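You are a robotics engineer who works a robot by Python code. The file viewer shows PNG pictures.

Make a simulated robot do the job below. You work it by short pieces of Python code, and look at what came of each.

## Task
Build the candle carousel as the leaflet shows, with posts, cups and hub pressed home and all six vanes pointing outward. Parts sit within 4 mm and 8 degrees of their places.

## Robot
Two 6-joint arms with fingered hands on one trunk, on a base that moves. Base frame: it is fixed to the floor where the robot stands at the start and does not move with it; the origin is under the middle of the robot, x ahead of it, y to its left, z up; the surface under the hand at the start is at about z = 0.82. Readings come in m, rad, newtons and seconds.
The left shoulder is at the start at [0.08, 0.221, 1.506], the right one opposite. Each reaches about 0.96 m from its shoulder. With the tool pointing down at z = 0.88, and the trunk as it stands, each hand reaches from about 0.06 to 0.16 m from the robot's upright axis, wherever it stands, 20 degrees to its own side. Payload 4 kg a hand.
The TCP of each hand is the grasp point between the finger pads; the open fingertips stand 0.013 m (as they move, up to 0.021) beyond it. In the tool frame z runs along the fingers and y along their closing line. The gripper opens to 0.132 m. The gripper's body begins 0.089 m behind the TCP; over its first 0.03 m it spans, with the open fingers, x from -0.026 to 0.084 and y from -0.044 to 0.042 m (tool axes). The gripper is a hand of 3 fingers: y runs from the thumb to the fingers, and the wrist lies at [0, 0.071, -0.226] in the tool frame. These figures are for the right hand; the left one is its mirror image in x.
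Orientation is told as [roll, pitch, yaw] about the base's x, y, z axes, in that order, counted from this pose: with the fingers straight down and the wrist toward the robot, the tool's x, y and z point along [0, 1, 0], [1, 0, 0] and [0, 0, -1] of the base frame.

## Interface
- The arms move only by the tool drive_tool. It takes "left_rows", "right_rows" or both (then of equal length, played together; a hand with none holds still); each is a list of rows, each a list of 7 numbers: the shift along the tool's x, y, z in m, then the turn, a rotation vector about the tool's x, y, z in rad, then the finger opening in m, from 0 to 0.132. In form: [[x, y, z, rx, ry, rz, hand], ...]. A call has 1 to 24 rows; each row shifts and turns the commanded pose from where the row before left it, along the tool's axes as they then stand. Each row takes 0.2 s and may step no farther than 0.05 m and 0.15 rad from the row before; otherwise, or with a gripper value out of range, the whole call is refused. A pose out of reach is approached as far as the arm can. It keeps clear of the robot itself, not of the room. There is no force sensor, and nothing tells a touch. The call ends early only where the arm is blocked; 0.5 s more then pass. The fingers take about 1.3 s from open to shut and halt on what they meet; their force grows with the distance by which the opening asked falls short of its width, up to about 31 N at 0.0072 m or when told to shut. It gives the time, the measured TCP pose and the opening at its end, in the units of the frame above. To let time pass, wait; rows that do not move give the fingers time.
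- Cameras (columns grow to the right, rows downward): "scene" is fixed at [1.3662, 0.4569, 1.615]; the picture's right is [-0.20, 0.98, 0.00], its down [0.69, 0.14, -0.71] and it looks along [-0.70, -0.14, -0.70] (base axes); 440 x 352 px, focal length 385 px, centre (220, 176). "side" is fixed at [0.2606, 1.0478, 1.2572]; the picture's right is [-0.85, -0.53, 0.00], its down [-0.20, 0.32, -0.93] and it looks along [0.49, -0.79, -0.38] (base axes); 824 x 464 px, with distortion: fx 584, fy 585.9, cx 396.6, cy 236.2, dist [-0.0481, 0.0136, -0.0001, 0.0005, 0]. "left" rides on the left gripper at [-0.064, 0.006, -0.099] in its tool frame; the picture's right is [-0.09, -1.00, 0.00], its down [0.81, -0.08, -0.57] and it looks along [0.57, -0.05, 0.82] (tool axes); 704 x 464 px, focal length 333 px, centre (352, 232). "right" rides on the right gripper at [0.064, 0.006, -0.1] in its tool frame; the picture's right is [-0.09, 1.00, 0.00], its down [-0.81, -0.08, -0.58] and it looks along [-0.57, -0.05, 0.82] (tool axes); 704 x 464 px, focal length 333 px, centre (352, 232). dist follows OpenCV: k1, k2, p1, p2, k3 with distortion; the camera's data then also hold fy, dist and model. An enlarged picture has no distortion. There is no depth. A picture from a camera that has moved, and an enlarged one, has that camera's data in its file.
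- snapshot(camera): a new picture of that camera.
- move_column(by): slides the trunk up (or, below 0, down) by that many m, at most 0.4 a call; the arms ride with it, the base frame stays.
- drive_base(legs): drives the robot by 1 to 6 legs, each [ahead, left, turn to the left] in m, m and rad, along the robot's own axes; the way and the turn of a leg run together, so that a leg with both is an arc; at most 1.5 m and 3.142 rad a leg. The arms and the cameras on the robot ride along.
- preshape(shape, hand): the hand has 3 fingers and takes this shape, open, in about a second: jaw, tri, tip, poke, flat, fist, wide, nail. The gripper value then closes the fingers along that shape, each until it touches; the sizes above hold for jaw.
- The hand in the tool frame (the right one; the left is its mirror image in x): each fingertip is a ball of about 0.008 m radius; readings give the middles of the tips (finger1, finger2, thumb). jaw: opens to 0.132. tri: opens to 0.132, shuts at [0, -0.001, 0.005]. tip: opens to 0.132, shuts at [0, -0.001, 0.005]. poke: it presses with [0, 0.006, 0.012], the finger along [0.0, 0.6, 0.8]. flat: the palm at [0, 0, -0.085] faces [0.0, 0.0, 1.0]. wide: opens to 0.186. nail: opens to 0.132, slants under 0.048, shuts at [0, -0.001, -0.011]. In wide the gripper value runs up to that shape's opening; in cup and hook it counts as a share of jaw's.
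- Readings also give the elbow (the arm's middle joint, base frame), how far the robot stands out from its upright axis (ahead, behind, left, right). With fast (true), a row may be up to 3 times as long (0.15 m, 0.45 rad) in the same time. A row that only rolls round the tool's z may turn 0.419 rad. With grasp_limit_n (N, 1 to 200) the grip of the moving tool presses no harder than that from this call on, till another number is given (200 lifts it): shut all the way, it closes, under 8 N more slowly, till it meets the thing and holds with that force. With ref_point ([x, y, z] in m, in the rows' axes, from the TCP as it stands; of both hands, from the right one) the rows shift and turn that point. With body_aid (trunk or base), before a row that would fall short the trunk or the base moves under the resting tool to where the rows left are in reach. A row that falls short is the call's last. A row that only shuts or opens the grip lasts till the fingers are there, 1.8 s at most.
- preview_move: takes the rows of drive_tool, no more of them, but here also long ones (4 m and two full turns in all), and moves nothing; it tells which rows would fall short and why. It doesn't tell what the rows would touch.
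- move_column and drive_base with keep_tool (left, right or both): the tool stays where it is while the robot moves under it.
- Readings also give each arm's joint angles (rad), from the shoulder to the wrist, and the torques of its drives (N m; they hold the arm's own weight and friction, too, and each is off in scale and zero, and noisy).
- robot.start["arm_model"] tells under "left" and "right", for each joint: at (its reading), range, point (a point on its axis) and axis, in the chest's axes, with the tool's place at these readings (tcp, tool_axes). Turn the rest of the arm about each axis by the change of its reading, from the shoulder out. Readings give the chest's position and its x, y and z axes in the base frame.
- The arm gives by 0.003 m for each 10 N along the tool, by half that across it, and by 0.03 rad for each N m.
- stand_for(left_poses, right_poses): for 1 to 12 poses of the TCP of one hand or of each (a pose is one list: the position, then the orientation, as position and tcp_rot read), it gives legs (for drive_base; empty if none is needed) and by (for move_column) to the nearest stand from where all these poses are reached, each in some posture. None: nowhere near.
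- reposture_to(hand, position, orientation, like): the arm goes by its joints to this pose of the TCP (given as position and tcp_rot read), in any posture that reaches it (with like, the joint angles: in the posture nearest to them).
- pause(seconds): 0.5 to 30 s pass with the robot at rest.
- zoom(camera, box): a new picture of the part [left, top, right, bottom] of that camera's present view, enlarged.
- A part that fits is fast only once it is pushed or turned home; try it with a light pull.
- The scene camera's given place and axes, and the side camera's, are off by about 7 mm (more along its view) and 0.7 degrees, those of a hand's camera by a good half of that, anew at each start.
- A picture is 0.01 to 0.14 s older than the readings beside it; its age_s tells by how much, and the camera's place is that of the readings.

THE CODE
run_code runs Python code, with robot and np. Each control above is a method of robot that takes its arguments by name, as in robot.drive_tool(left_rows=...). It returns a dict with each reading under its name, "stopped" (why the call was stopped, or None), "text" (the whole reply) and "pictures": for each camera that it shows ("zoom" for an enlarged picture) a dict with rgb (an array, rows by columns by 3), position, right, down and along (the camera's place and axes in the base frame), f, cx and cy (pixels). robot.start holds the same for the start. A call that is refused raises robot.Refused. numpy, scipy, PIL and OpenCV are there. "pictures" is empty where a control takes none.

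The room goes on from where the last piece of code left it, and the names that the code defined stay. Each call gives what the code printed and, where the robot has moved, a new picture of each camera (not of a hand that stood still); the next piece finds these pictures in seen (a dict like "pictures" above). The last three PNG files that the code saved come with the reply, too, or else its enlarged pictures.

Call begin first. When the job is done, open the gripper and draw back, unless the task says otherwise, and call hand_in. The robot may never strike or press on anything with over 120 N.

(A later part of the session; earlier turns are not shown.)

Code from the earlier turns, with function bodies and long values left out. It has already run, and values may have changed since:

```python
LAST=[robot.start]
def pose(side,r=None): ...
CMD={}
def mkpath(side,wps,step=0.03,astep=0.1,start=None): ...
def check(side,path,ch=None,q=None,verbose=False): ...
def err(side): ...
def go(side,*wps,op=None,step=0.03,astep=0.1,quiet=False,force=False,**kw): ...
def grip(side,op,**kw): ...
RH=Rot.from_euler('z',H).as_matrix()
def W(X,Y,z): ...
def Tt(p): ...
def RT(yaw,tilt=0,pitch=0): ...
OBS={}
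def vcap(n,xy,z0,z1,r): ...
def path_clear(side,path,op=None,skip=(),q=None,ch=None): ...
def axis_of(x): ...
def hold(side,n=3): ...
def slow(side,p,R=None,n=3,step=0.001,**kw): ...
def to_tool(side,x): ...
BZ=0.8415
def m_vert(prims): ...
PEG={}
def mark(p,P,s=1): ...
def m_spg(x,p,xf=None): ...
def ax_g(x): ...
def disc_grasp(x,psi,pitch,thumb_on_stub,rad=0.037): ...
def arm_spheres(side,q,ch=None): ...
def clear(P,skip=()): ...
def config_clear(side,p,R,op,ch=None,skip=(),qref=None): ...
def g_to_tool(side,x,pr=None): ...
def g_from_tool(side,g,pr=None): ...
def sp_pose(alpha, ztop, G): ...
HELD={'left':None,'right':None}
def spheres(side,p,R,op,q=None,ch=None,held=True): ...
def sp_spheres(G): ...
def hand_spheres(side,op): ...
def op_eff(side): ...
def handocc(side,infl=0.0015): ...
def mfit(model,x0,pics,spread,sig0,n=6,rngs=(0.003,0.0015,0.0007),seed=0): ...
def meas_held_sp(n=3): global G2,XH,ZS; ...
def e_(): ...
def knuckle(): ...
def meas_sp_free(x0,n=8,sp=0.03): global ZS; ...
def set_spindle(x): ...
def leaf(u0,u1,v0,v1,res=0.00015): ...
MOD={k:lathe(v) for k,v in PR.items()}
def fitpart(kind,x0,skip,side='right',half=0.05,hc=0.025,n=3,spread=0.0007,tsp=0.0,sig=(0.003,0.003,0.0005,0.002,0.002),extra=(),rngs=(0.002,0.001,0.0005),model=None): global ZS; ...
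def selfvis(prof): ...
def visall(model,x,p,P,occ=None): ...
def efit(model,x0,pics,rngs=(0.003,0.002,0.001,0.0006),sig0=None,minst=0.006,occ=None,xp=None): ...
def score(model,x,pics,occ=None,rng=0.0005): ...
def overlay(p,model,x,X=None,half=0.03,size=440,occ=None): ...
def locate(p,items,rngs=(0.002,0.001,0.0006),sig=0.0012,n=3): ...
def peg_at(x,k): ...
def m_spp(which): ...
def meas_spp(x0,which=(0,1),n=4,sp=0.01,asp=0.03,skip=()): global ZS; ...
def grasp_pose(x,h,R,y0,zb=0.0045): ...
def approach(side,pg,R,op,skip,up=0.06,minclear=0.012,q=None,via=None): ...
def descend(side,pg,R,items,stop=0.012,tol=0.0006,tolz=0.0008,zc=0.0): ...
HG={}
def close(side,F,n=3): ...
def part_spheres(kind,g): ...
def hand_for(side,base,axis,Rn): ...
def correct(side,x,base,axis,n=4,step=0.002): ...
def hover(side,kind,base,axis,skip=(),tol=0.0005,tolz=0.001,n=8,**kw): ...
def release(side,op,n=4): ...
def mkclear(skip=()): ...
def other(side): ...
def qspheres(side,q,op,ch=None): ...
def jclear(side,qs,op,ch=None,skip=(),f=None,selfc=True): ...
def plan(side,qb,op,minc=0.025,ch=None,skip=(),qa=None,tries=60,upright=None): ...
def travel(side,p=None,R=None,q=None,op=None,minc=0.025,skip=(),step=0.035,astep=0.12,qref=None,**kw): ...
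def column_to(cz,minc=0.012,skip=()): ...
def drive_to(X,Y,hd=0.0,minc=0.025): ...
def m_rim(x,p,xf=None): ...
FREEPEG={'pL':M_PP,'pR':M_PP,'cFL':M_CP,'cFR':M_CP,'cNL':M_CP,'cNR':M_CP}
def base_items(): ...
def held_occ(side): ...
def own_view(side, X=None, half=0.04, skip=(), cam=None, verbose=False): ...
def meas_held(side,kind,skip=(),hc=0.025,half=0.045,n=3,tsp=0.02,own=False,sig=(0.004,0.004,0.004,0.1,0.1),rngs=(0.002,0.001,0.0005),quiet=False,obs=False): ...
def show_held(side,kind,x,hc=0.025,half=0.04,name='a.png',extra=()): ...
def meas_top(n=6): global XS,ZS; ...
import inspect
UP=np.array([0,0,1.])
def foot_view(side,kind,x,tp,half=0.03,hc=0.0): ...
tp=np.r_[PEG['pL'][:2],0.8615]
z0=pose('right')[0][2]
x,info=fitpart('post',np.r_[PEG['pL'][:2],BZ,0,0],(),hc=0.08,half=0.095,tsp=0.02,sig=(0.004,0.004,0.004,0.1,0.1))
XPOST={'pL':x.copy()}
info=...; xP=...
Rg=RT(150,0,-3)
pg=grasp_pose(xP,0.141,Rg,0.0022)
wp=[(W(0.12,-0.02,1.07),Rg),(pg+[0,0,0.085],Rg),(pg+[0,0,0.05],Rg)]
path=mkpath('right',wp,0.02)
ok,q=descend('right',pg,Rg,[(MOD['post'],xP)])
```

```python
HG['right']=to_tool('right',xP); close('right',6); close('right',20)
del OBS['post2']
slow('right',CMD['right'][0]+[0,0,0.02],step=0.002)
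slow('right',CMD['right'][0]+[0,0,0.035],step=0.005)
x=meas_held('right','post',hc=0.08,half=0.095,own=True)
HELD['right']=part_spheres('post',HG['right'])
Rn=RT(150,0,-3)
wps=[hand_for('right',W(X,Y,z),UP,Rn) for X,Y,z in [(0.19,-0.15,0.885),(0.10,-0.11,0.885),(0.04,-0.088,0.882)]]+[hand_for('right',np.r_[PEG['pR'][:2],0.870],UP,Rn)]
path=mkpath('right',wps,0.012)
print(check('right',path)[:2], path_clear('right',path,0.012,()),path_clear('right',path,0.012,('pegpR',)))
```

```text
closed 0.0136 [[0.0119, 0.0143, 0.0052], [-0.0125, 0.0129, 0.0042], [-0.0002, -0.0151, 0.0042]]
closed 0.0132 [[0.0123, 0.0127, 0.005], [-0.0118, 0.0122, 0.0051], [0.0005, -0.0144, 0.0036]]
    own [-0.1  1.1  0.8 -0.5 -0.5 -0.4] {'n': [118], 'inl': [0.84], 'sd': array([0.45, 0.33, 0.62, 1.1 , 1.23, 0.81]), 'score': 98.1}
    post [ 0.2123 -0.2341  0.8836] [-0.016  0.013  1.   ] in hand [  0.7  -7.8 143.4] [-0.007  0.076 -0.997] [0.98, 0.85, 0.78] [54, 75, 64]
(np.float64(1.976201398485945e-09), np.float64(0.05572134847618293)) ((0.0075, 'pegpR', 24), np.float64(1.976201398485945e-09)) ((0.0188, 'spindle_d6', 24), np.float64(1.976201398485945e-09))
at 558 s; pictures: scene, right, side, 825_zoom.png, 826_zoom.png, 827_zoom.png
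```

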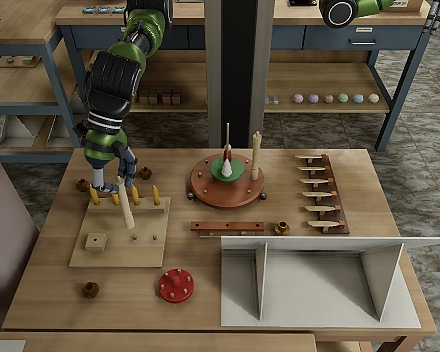

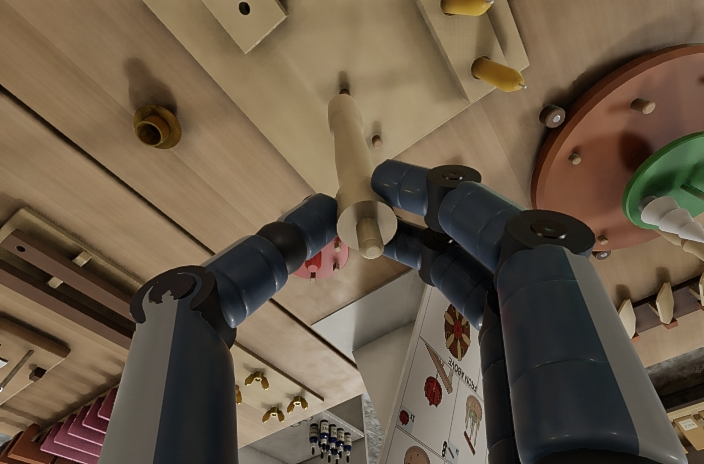

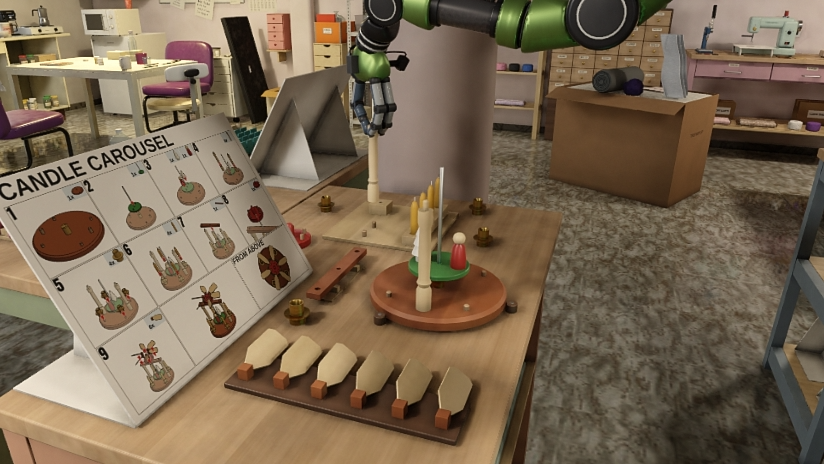

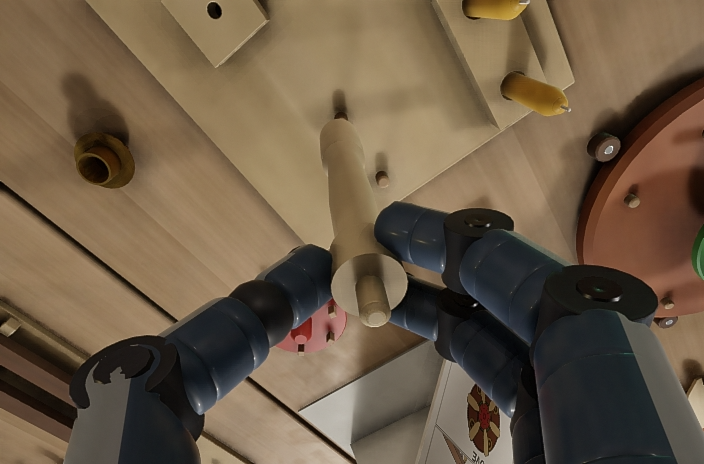

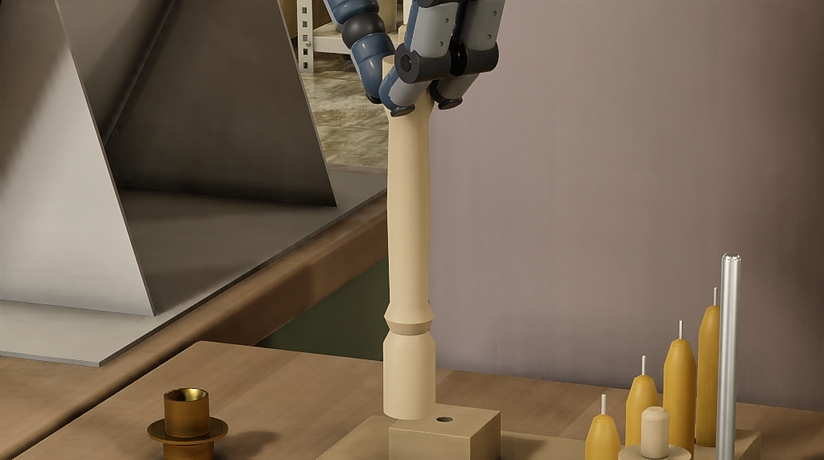

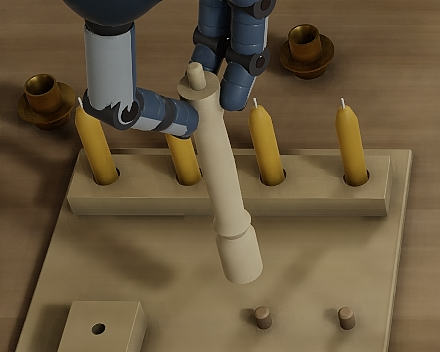

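```python
go('right',*wps,step=0.012)
_=meas_top(2)
tp=np.r_[PEG['pR'][:2],0.864]
x=meas_held('right','post',hc=0.08,half=0.095,own=True)
correct('right',x,tp,UP)
x=meas_held('right','post',hc=0.08,half=0.095,own=True)
print('target',Tt(tp))
show_held('right','post',x,hc=0.08,half=0.095,name='b.png')
foot_view('right','post',x,tp)
```

```text
right at [0.6464 0.2414 1.0166] err mm/deg [-0.1  -0.66  3.07] [ 0.03 -0.03  0.03] open 0.0131
   spindle [ 0.0058 -0.0043  0.8803] [-0.002  0.     1.   ] spin -1.2 [0.61, 0.84, 0.45, 0.8] 406
    own [-1.1 -0.3  0.5 -0.3  0.2  0.6] {'n': [115], 'inl': [0.83], 'sd': array([0.39, 0.33, 0.24, 1.19, 1.16, 0.71]), 'score': 92.2}
    post [ 0.006  -0.0821  0.8724] [ 0.001 -0.     1.   ] in hand [  2.3  -7.1 144.1] [-0.008  0.075 -0.997] [0.48, 0.91, 0.87] [42, 64, 67]
    own [-0.6 -0.9 -0.4 -0.6  0.3  0. ] {'n': [115], 'inl': [0.86], 'sd': array([0.36, 0.38, 0.24, 1.41, 1.13, 0.64]), 'score': 92.3}
    post [ 0.0019 -0.0765  0.8625] [ 0.036 -0.027  0.999] in hand [  2.   -2.6 145.3] [-0.002  0.031 -1.   ] [0.97, 0.98, 0.71] [36, 65, 62]
target [ 0.0076 -0.0805  0.864 ]
at 566 s; pictures: scene, right, side, b.png, a.png
```

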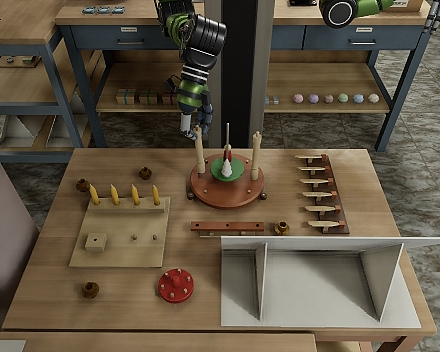

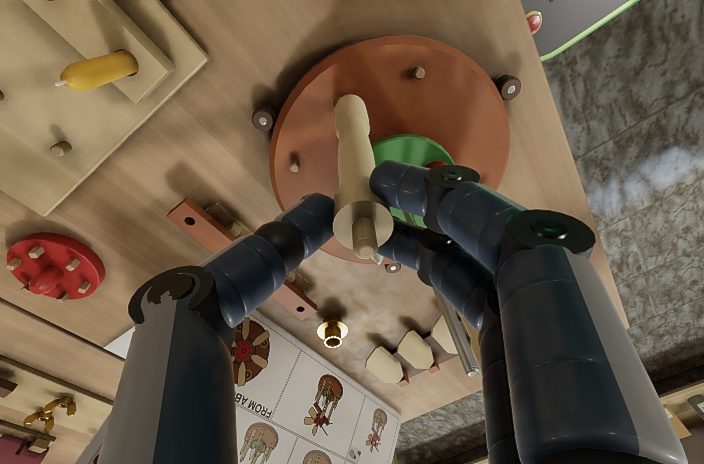

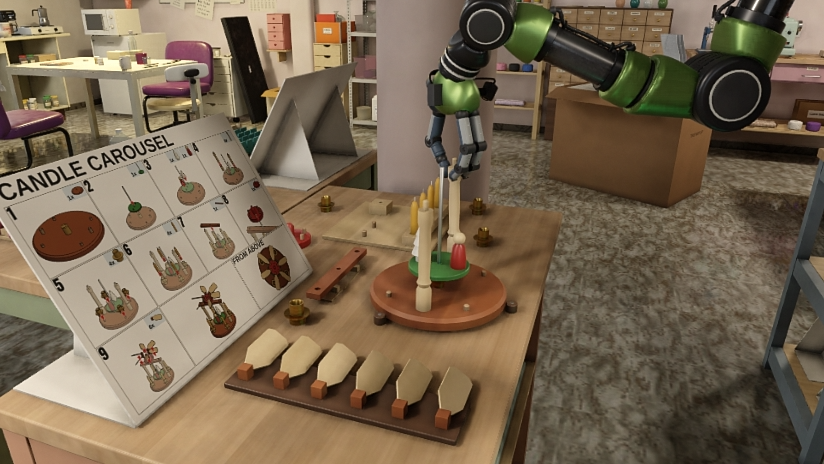

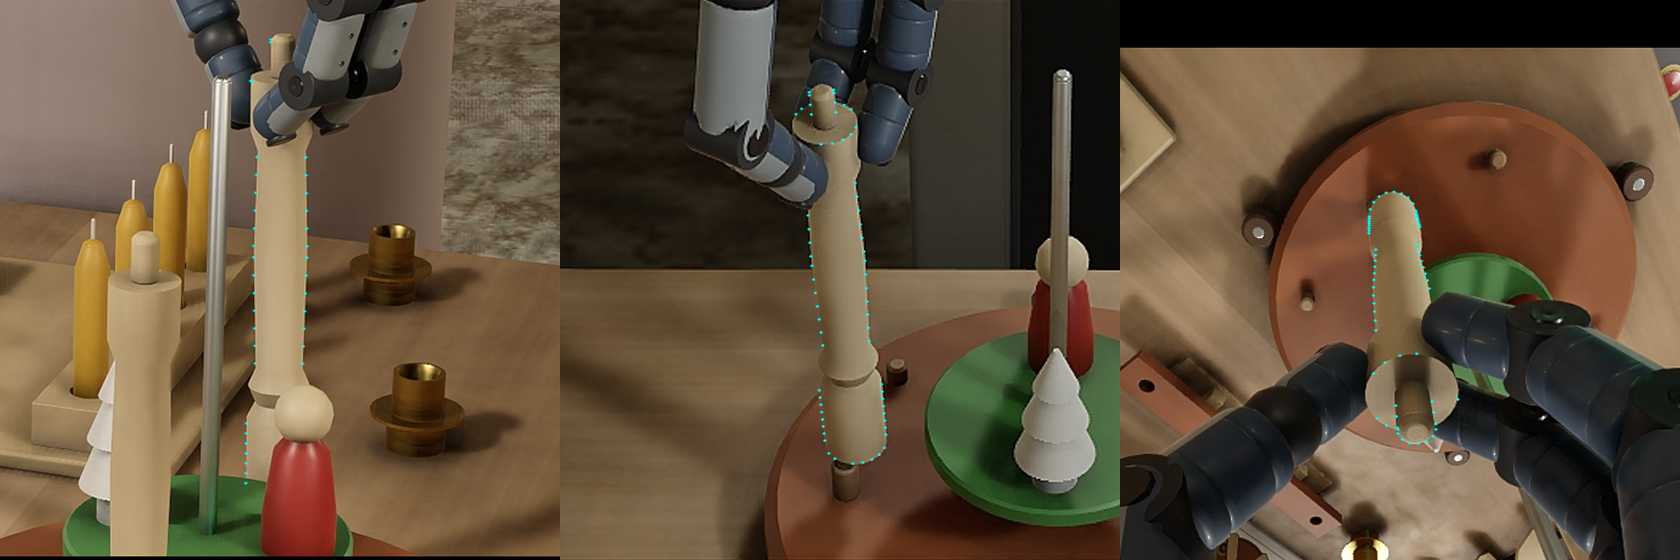

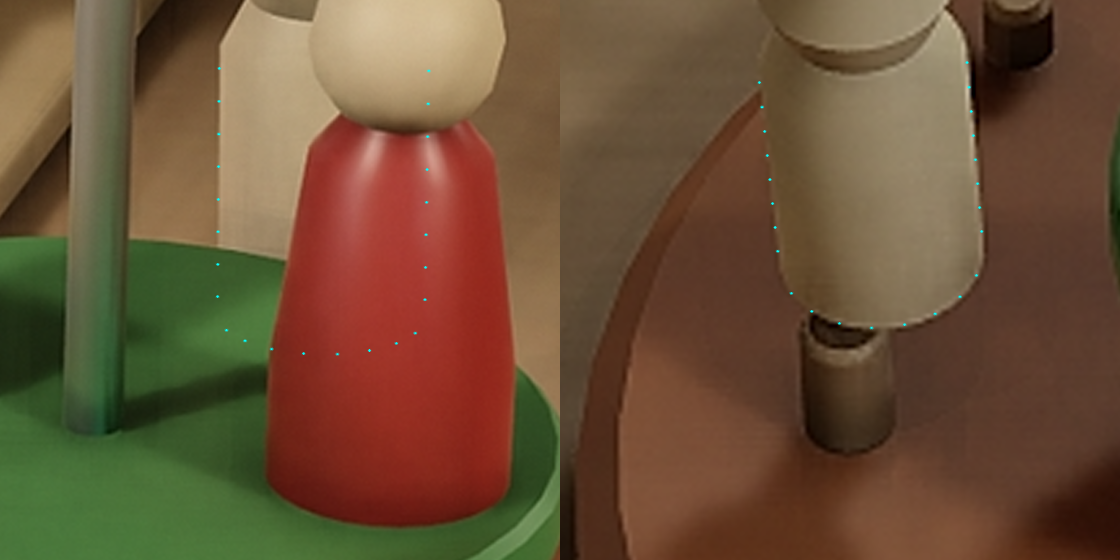

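```python
x=meas_held('right','post',hc=0.08,half=0.095,own=True); print(LAST[0]['right_opening'],LAST[0]['right_fingertips'])
tp=np.r_[PEG['pR'][:2],0.863]
correct('right',x,tp+[0,0,0.002],UP,step=0.001)
x=meas_held('right','post',hc=0.08,half=0.095,own=True); print(LAST[0]['right_opening'],LAST[0]['right_fingertips'])
tp=np.r_[PEG['pR'][:2],0.8615]
ok,x=hover('right','post',tp,UP,hc=0.08,half=0.095,tol=0.0007,tolz=0.0012,n=6,own=True)
foot_view('right','post',x,tp)
```

```text
own [-0.6 -0.9 -0.4 -0.6  0.4  0. ] {'n': [115], 'inl': [0.86], 'sd': array([0.36, 0.39, 0.24, 1.45, 1.15, 0.64]), 'score': 93.5}
    post [ 0.0018 -0.0765  0.8624] [ 0.037 -0.028  0.999] in hand [  2.   -2.5 145.4] [-0.003  0.03  -1.   ] [0.94, 0.97, 0.94] [36, 64, 62]
0.0136 [[0.0121, 0.0127, 0.0038], [-0.0119, 0.01, 0.0047], [0.0, -0.0143, 0.0018]]
    own [-0.6 -0.4  0.5 -0.3 -0.   1.1] {'n': [112], 'inl': [0.88], 'sd': array([0.36, 0.33, 0.22, 1.21, 1.09, 0.75]), 'score': 92.8}
    post [ 0.0063 -0.0797  0.865 ] [ 0.003 -0.007  1.   ] in hand [  1.5  -2.2 144.3] [-0.001  0.03  -1.   ] [0.85, 0.92, 0.89] [39, 65, 65]
0.0136 [[0.0121, 0.0127, 0.0038], [-0.0119, 0.01, 0.0047], [0.0, -0.0143, 0.0018]]
  servo 0 [-1.36  0.76  3.46]
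  servo 1 [ 0.77 -0.33  0.04]
  servo 2 [ 1.21 -0.24 -0.43]
  servo 3 [-0.02  0.13  1.19]
    post [ 0.0076 -0.0804  0.8627] [-0.008 -0.007  1.   ] in hand [ -0.2  -3.4 145. ] [ 0.006  0.041 -0.999]
at 571 s; pictures: scene, side, a.png
```

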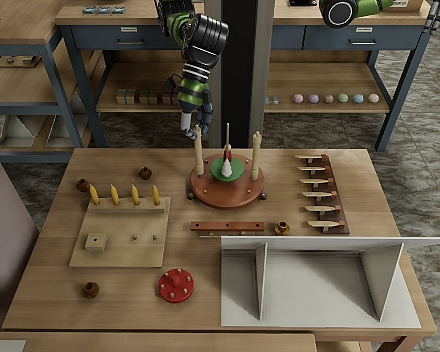

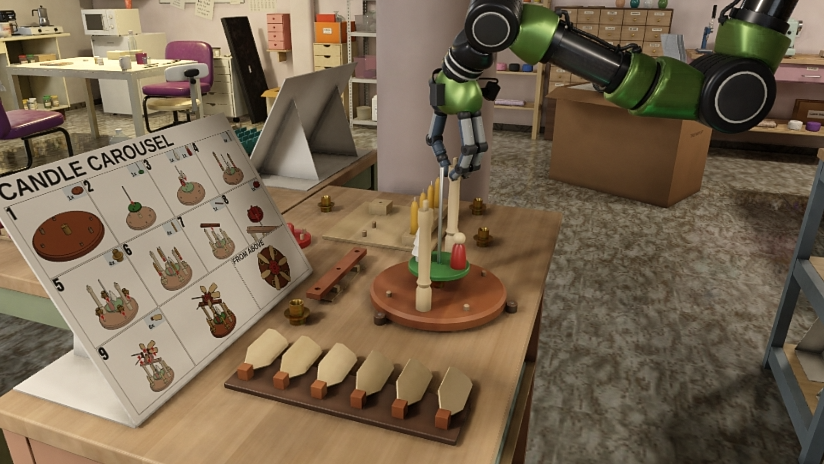

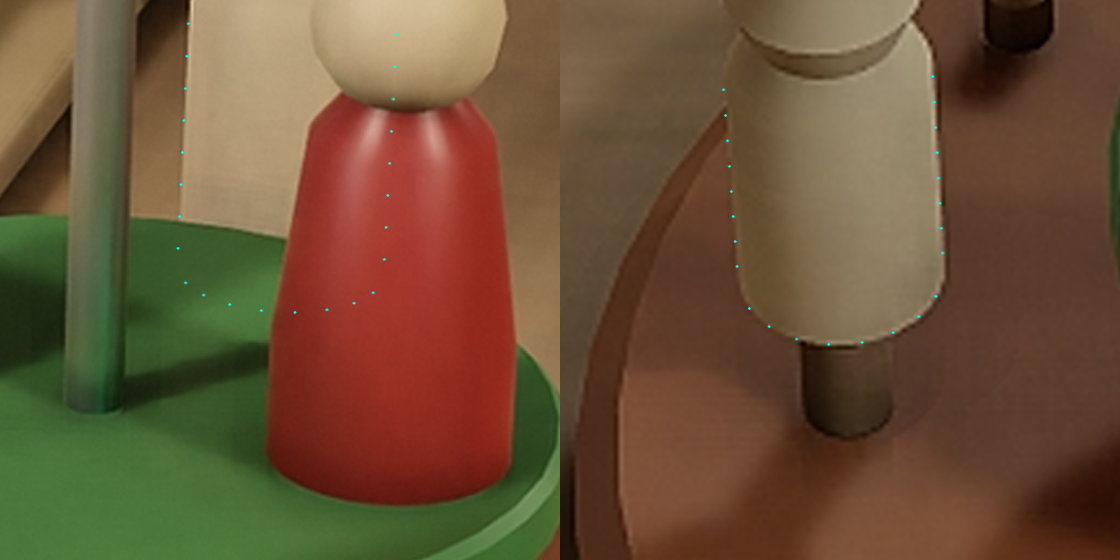

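```python
def mp(**k):
    x=meas_held('right','post',hc=0.08,half=0.095,own=True,quiet=True,**k)
    print('  post',Tt(x[:3]),(RH.T@axis_of(x)).round(3),'hand',(HG['right'][0]*1000).round(1),'err',err('right')[0].round(1),LAST[0]['right_opening']); return x
slow('right',CMD['right'][0]-[0,0,0.004],step=0.001); x=mp()
if np.linalg.norm(x[:2]-PEG['pR'][:2])<0.0012:
    slow('right',CMD['right'][0]-[0,0,0.006],step=0.001); x=mp()
    if x[2]<0.855 and np.linalg.norm(x[:2]-PEG['pR'][:2])<0.0012:
        correct('right',x,x[:3],UP,step=0.001); x=mp()
        for k in range(7):
            slow('right',CMD['right'][0]-[0,0,0.003],step=0.001); x=mp()
            if err('right')[0][2]>7.5 or (k>0 and HG['right'][0][2]<0.141): break
foot_view('right','post',x,tp)
```

```text
post [ 0.008  -0.0812  0.858 ] [-0.007 -0.007  1.   ] hand [ -0.2  -2.9 145.8] err [-1.7 -2.2  3.1] 0.0132
  post [ 0.0083 -0.0832  0.8573] [-0.012  0.017  1.   ] hand [  4.6  -4.6 144.2] err [-2.   0.6  6.9] 0.0133
at 574 s; pictures: scene, right, side, a.png
```

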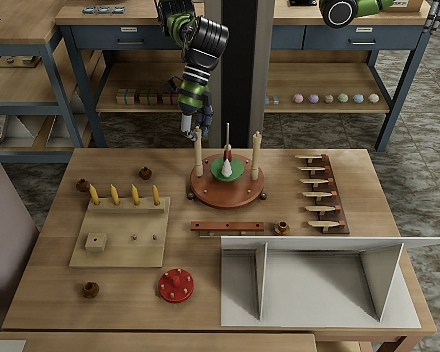

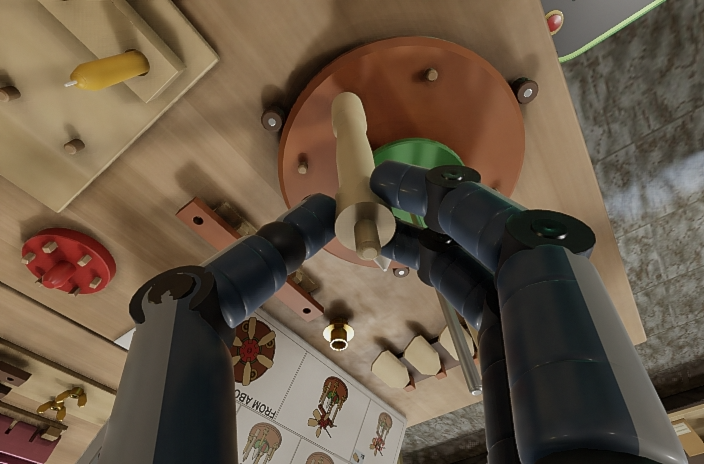

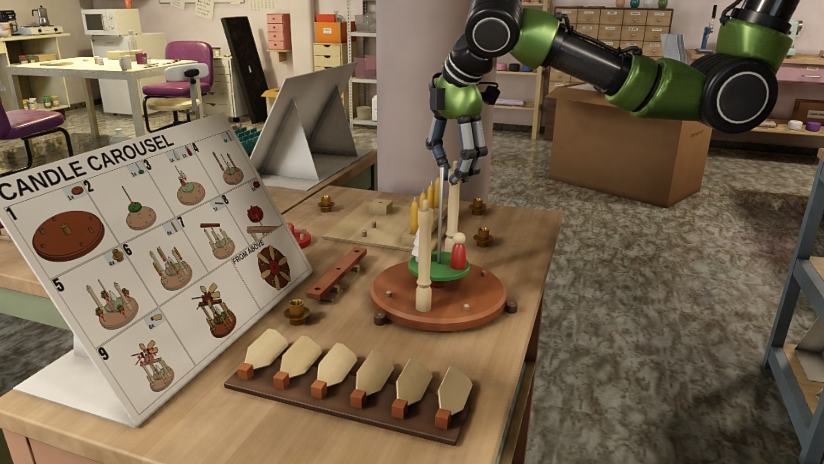

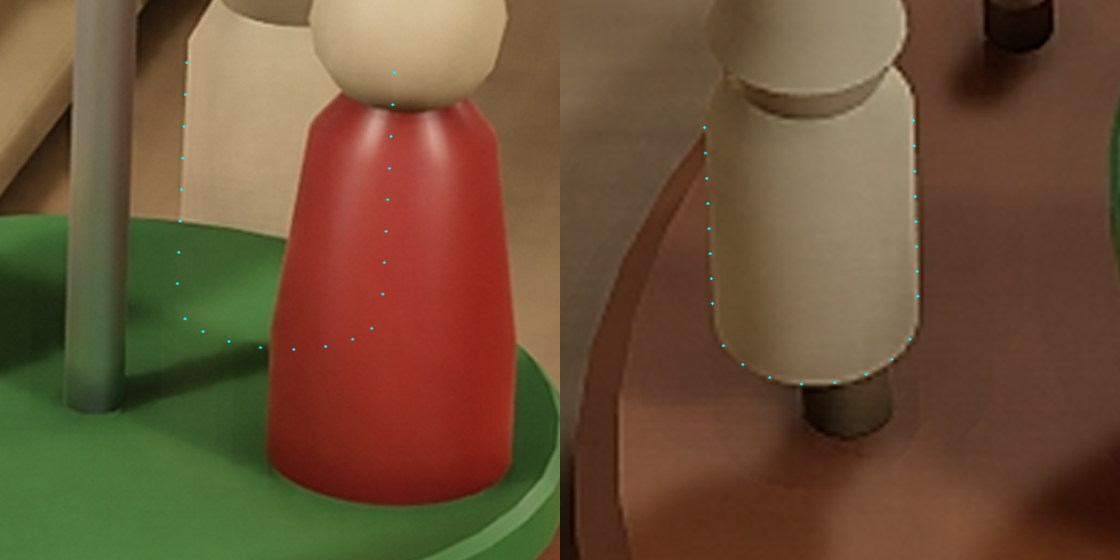

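```python
slow('right',CMD['right'][0]+[0,0,0.008],step=0.001); x=mp()
correct('right',x,np.r_[PEG['pR'][:2],0.861],UP,step=0.001); x=mp()
def feed(side,meas,xy,zgoal,zin,tol=0.0008,dz=0.0015,n=14,gain=0.7):
    # lower in small steps while keeping the foot over xy, till it is below zin
    x=meas()
    for k in range(n):
        e=np.r_[x[:2]-xy[:2],0]
        if x[2]<zin: return True,x
        d=-gain*e
        if np.linalg.norm(e)<tol: d[2]=-dz
        elif x[2]<zgoal and np.linalg.norm(e)>0.0015: d[2]=0.001
        if err(side)[0][2]>6: print('resisting'); return False,x
        slow(side,CMD[side][0]+d,n=3,step=0.0007); x=meas()
    return x[2]<zin,x
ok,x=feed('right',mp,PEG['pR'],0.859,0.8555)
print(ok); foot_view('right','post',x,tp)
```

```text
post [ 0.0088 -0.0831  0.8598] [-0.009  0.014  1.   ] hand [  3.4  -5.  144.4] err [-1.7 -0.1  1.6] 0.0133
  post [ 0.0084 -0.0813  0.8619] [-0.009  0.008  1.   ] hand [  3.   -5.5 145.7] err [-2.9 -0.1  3.8] 0.0133
  post [ 0.0085 -0.0813  0.8619] [-0.009  0.009  1.   ] hand [  3.   -5.6 145.7] err [-2.9 -0.1  3.8] 0.0133
  post [ 0.0077 -0.0804  0.8608] [-0.013  0.007  1.   ] hand [  1.6  -4.6 145. ] err [-2.4 -1.5  2. ] 0.0133
  post [ 0.0071 -0.0812  0.8603] [-0.009  0.007  1.   ] hand [  1.5  -6.3 144.2] err [-4.4 -1.8  2.3] 0.0133
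  post [ 0.0084 -0.0812  0.8598] [-0.007  0.007  1.   ] hand [  2.5  -4.2 144.9] err [-1.  -1.9  2.4] 0.0133
  post [ 0.0078 -0.0801  0.8602] [-0.013  0.008  1.   ] hand [  1.8  -4.5 143.9] err [-1.8 -1.9  1.8] 0.0133
  post [ 0.0071 -0.0807  0.8579] [-0.011  0.008  1.   ] hand [  3.4  -5.4 144.1] err [-2.6 -0.5  1.3] 0.0133
  post [ 0.0081 -0.08    0.8571] [-0.008  0.007  1.   ] hand [  3.3  -5.1 145. ] err [-1.8 -0.1  2.8] 0.0133
  post [ 0.008  -0.0802  0.8557] [-0.008  0.007  1.   ] hand [  2.1  -3.8 144.2] err [-0.8 -1.5  2. ] 0.0133
  post [ 0.008  -0.0803  0.8546] [-0.012  0.008  1.   ] hand [  2.7  -5.5 143.7] err [-2.  -0.2  2. ] 0.0133
True
at 584 s; pictures: scene, side, a.png
```

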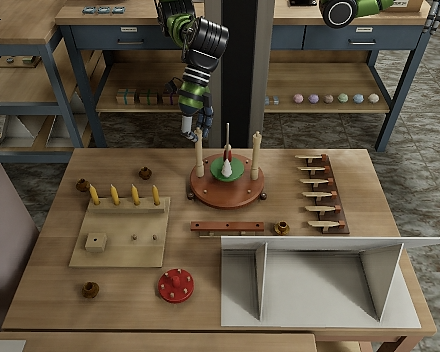

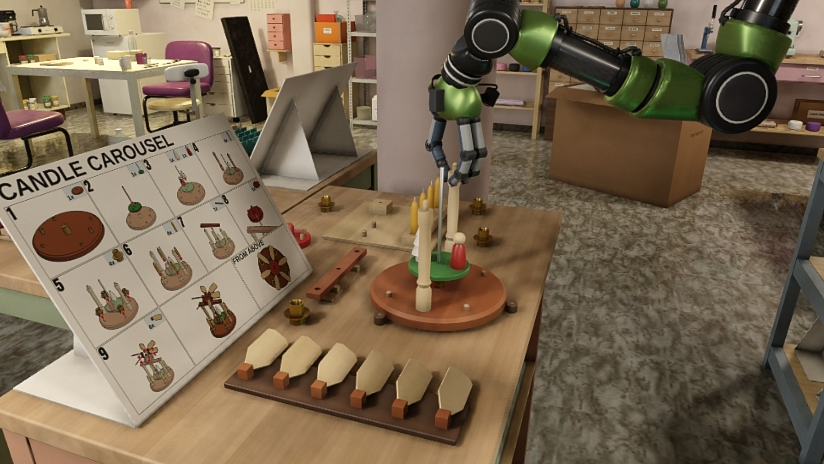

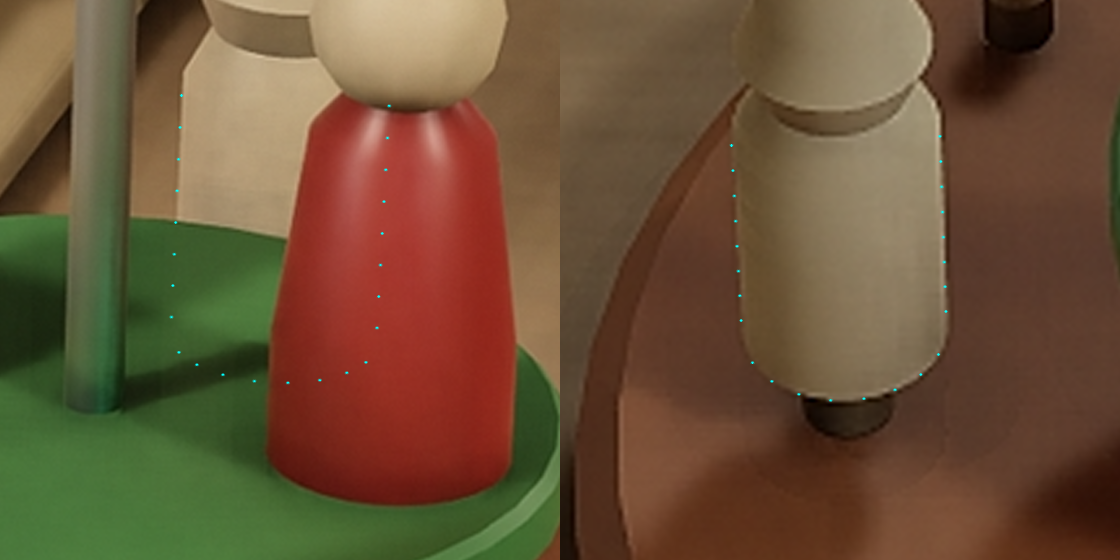

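```python
slow('right',CMD['right'][0]-[0,0,0.003]+RH@np.array([0.0012,-0.0008,0]),step=0.001); x=mp()
for k in range(8):
    a=axis_of(x); d=np.r_[-a[:2]*0.145*0.5,-0.003]
    slow('right',CMD['right'][0]+d,step=0.001); x=mp()
    if err('right')[0][2]>7.5: break
hold('right',3); x=mp()
foot_view('right','post',x,tp)
```

```text
post [ 0.0077 -0.0807  0.8513] [0.001 0.004 1.   ] hand [  2.3  -3.9 144.9] err [-2.1 -1.1  2.8] 0.0133
  post [ 0.0078 -0.0806  0.8486] [-0.001  0.004  1.   ] hand [  3.   -3.6 144.8] err [-1.5 -0.   3.1] 0.0133
  post [ 0.0076 -0.0808  0.8462] [-0.007 -0.001  1.   ] hand [  0.1  -4.8 145.2] err [-3.8 -2.4  4.1] 0.0133
  post [ 0.0077 -0.0808  0.8424] [-0.001  0.001  1.   ] hand [  2.8  -3.3 143.9] err [-2.1 -0.5  2. ] 0.0133
  post [ 0.0076 -0.0804  0.8425] [0.005 0.002 1.   ] hand [  3.   -2.9 143.6] err [-1.8  0.1  4.7] 0.0133
  post [ 0.0076 -0.0804  0.8424] [ 0.002 -0.     1.   ] hand [  2.9  -2.9 144.8] err [-1.9 -0.1  8.8] 0.0135
  post [ 0.0078 -0.0804  0.8424] [-0.002  0.001  1.   ] hand [  2.9  -3.3 144.7] err [-1.9 -0.3  8.8] 0.0135
at 591 s; pictures: scene, right, side, a.png
```

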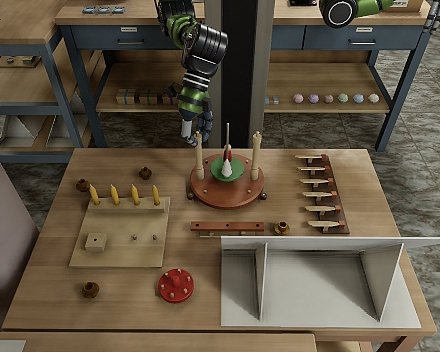

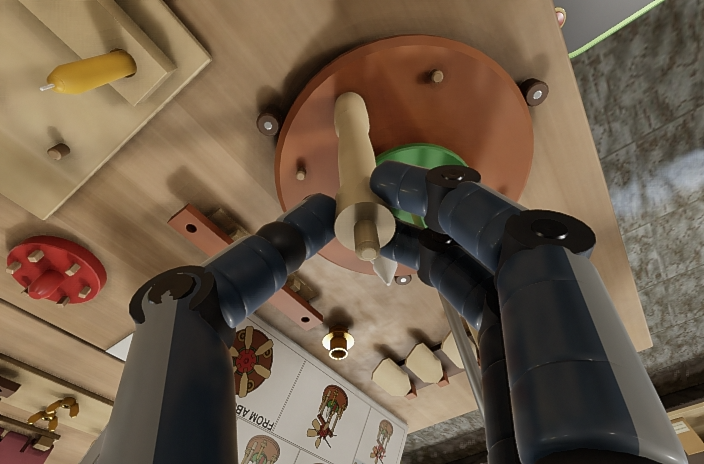

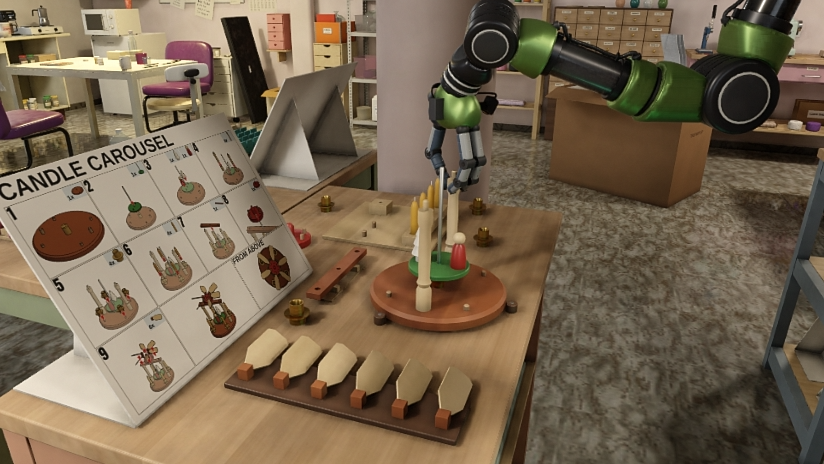

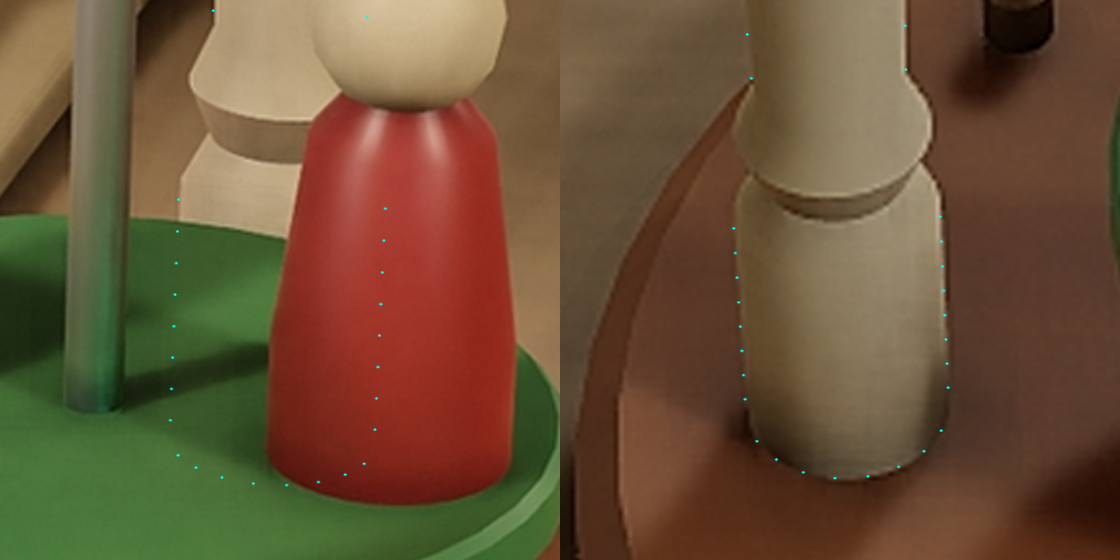

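```python
slow('right',CMD['right'][0]+[0,0,0.0065],step=0.001)
print(err('right')[0].round(1), pose('right')[0])
close('right',2.0)
z0=pose('right')[0][2]
slow('right',CMD['right'][0]+[0,0,0.006],step=0.001); hold('right',2)
print(err('right')[0].round(1), pose('right')[0][2]-z0,LAST[0]['right_opening'],LAST[0]['right_fingertips'])
x,info=fitpart('post',np.r_[PEG['pR'][:2],BZ,0,0],(),hc=0.08,half=0.095,tsp=0.02,sig=(0.004,0.004,0.004,0.1,0.1)); print(Tt(x[:3]),x[3:],info['inl'])
foot_view('right','post',x,tp,half=0.04)
```

```text
[-1.9 -0.4  2.8] [0.6466 0.2433 0.9877]
closed 0.0132 [[0.0124, 0.0137, 0.0044], [-0.0121, 0.0129, 0.0052], [-0.0004, -0.016, 0.004]]
[-1.5 -0.3  0.5] 0.0030000000000000027 0.0137 [[0.0123, 0.0143, 0.0052], [-0.0124, 0.0141, 0.0044], [-0.0004, -0.016, 0.004]]
[ 0.0081 -0.0807  0.8422] [-0.0003 -0.0003] [0.97, 0.94]
at 596 s; pictures: scene, right, side, a.png
```

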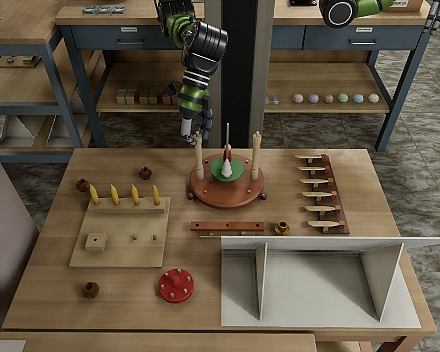

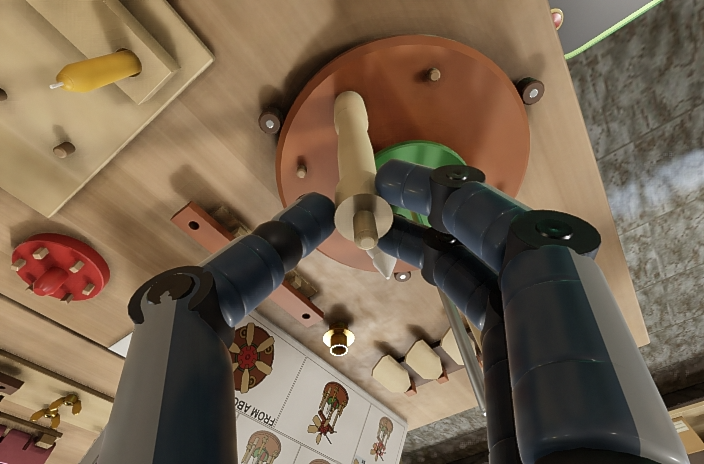

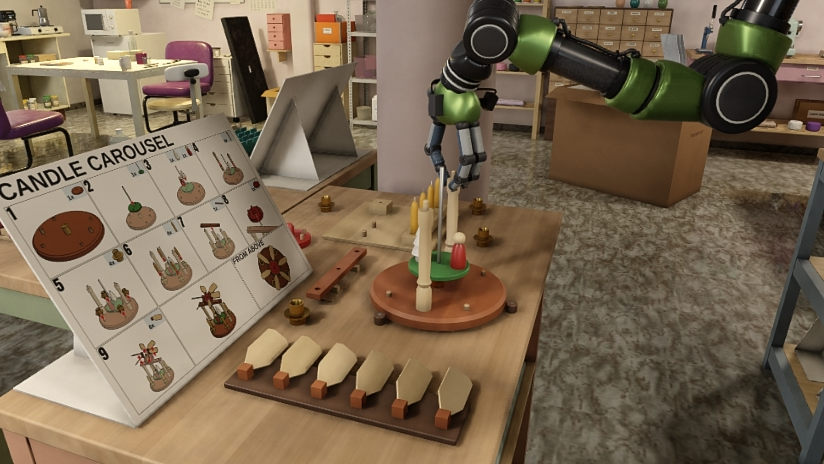

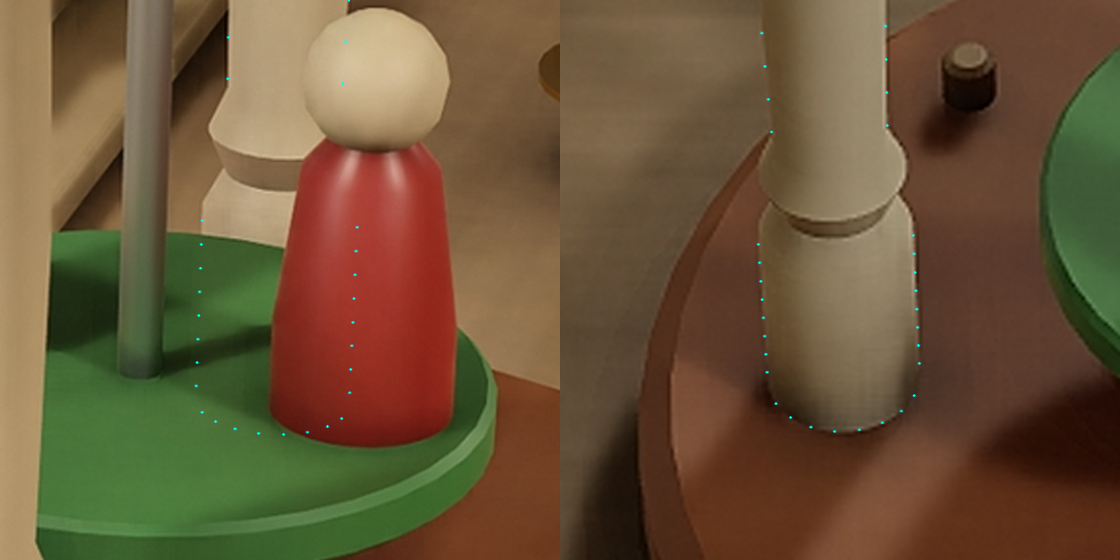

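```python
XPOST['pR']=x.copy()
release('right',0.04); grip('right',0.04,grasp_limit_n=200,quiet=True)
slow('right',CMD['right'][0]+[0,0,0.03],step=0.004)
FREEPEG.pop('pR',None); OBS.pop('pegpR',None)
go('right',(CMD['right'][0]+RH@np.array([0.0,-0.03,0.04]),CMD['right'][1]),step=0.015)
vcap('postR',PEG['pR'],BZ,BZ+0.164,0.011)
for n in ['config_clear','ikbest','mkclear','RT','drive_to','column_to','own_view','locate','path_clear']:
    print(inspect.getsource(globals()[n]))
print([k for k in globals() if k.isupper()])
```

```text
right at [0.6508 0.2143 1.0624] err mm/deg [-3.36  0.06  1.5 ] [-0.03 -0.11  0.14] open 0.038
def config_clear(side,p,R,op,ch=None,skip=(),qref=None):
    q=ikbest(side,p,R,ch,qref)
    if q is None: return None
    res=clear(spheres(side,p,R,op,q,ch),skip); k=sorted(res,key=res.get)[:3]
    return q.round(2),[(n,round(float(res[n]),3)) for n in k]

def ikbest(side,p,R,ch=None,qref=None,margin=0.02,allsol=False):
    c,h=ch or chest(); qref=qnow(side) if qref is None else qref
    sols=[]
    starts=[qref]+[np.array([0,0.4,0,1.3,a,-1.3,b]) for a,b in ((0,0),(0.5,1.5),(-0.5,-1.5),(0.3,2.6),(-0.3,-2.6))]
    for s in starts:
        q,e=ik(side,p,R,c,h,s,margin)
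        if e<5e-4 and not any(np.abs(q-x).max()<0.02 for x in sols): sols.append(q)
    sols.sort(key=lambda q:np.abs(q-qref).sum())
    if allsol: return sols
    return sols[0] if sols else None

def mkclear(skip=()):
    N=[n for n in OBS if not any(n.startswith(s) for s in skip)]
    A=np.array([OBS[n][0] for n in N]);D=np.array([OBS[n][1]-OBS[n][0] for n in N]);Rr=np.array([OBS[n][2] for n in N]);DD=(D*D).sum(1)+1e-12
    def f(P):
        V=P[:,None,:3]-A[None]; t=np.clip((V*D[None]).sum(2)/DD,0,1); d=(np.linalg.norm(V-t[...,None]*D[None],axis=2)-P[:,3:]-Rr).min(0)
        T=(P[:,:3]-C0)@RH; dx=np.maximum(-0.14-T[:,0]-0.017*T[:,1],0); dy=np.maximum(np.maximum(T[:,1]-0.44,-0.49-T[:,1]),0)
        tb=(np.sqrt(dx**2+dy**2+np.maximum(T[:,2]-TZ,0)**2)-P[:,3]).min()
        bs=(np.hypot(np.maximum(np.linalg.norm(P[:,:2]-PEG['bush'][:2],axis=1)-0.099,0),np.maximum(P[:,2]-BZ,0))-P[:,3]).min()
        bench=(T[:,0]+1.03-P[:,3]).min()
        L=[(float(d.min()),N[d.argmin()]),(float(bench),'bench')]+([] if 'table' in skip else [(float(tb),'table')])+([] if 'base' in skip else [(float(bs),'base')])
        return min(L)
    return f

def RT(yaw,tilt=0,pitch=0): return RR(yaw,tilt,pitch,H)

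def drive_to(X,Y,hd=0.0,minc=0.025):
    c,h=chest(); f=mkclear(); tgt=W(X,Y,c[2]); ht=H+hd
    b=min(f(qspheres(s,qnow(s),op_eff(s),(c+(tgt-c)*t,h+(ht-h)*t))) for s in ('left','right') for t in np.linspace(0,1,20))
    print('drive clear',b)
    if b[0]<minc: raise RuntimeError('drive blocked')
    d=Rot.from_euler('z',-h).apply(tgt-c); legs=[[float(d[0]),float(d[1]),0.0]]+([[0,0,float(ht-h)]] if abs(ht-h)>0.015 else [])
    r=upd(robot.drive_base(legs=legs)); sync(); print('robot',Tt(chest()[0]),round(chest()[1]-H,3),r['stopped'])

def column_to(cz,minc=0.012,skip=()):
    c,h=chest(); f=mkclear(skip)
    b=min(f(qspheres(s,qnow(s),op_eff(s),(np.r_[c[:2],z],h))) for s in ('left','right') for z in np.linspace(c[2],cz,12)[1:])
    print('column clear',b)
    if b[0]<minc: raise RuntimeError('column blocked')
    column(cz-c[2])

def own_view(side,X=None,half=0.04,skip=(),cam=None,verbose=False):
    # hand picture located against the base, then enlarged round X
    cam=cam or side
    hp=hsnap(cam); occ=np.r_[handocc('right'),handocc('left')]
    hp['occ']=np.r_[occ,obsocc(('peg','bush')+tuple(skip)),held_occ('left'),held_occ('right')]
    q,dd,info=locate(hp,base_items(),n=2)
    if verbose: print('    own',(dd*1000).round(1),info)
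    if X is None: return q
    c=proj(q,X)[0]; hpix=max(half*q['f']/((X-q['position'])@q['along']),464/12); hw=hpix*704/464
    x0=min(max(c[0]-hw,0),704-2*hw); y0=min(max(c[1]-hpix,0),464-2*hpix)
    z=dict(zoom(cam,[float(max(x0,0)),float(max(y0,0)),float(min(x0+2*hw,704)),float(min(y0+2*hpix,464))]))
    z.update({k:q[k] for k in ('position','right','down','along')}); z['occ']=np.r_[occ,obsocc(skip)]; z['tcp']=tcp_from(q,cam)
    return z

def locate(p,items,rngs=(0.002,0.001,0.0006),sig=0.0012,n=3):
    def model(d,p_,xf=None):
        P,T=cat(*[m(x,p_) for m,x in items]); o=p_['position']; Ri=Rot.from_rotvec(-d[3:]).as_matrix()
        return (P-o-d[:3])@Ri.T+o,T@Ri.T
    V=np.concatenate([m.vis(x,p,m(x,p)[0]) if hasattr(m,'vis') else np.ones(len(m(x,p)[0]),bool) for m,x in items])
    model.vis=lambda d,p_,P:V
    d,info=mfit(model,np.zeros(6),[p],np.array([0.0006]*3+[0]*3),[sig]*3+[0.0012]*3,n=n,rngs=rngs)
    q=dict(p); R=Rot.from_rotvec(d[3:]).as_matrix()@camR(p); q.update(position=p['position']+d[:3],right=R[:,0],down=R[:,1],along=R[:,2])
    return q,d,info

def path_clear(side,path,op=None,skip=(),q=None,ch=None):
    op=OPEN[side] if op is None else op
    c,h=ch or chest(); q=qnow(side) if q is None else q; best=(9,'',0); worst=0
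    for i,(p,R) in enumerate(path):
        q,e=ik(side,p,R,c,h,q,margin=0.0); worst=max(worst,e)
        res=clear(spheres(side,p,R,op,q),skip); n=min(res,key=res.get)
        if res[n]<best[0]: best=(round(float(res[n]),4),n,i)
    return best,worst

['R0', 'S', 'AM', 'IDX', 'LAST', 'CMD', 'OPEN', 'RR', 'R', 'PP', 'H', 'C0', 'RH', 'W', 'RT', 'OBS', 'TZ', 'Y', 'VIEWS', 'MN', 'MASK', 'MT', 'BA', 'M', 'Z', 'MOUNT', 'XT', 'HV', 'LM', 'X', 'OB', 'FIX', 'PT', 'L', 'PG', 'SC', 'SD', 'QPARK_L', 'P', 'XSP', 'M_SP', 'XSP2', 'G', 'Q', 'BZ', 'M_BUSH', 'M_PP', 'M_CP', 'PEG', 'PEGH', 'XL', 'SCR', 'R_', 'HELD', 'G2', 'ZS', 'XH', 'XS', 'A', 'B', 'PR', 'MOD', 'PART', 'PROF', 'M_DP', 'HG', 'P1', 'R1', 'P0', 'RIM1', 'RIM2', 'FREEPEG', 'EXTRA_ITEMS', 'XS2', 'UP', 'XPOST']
at 602 s; pictures: scene, right, side
```

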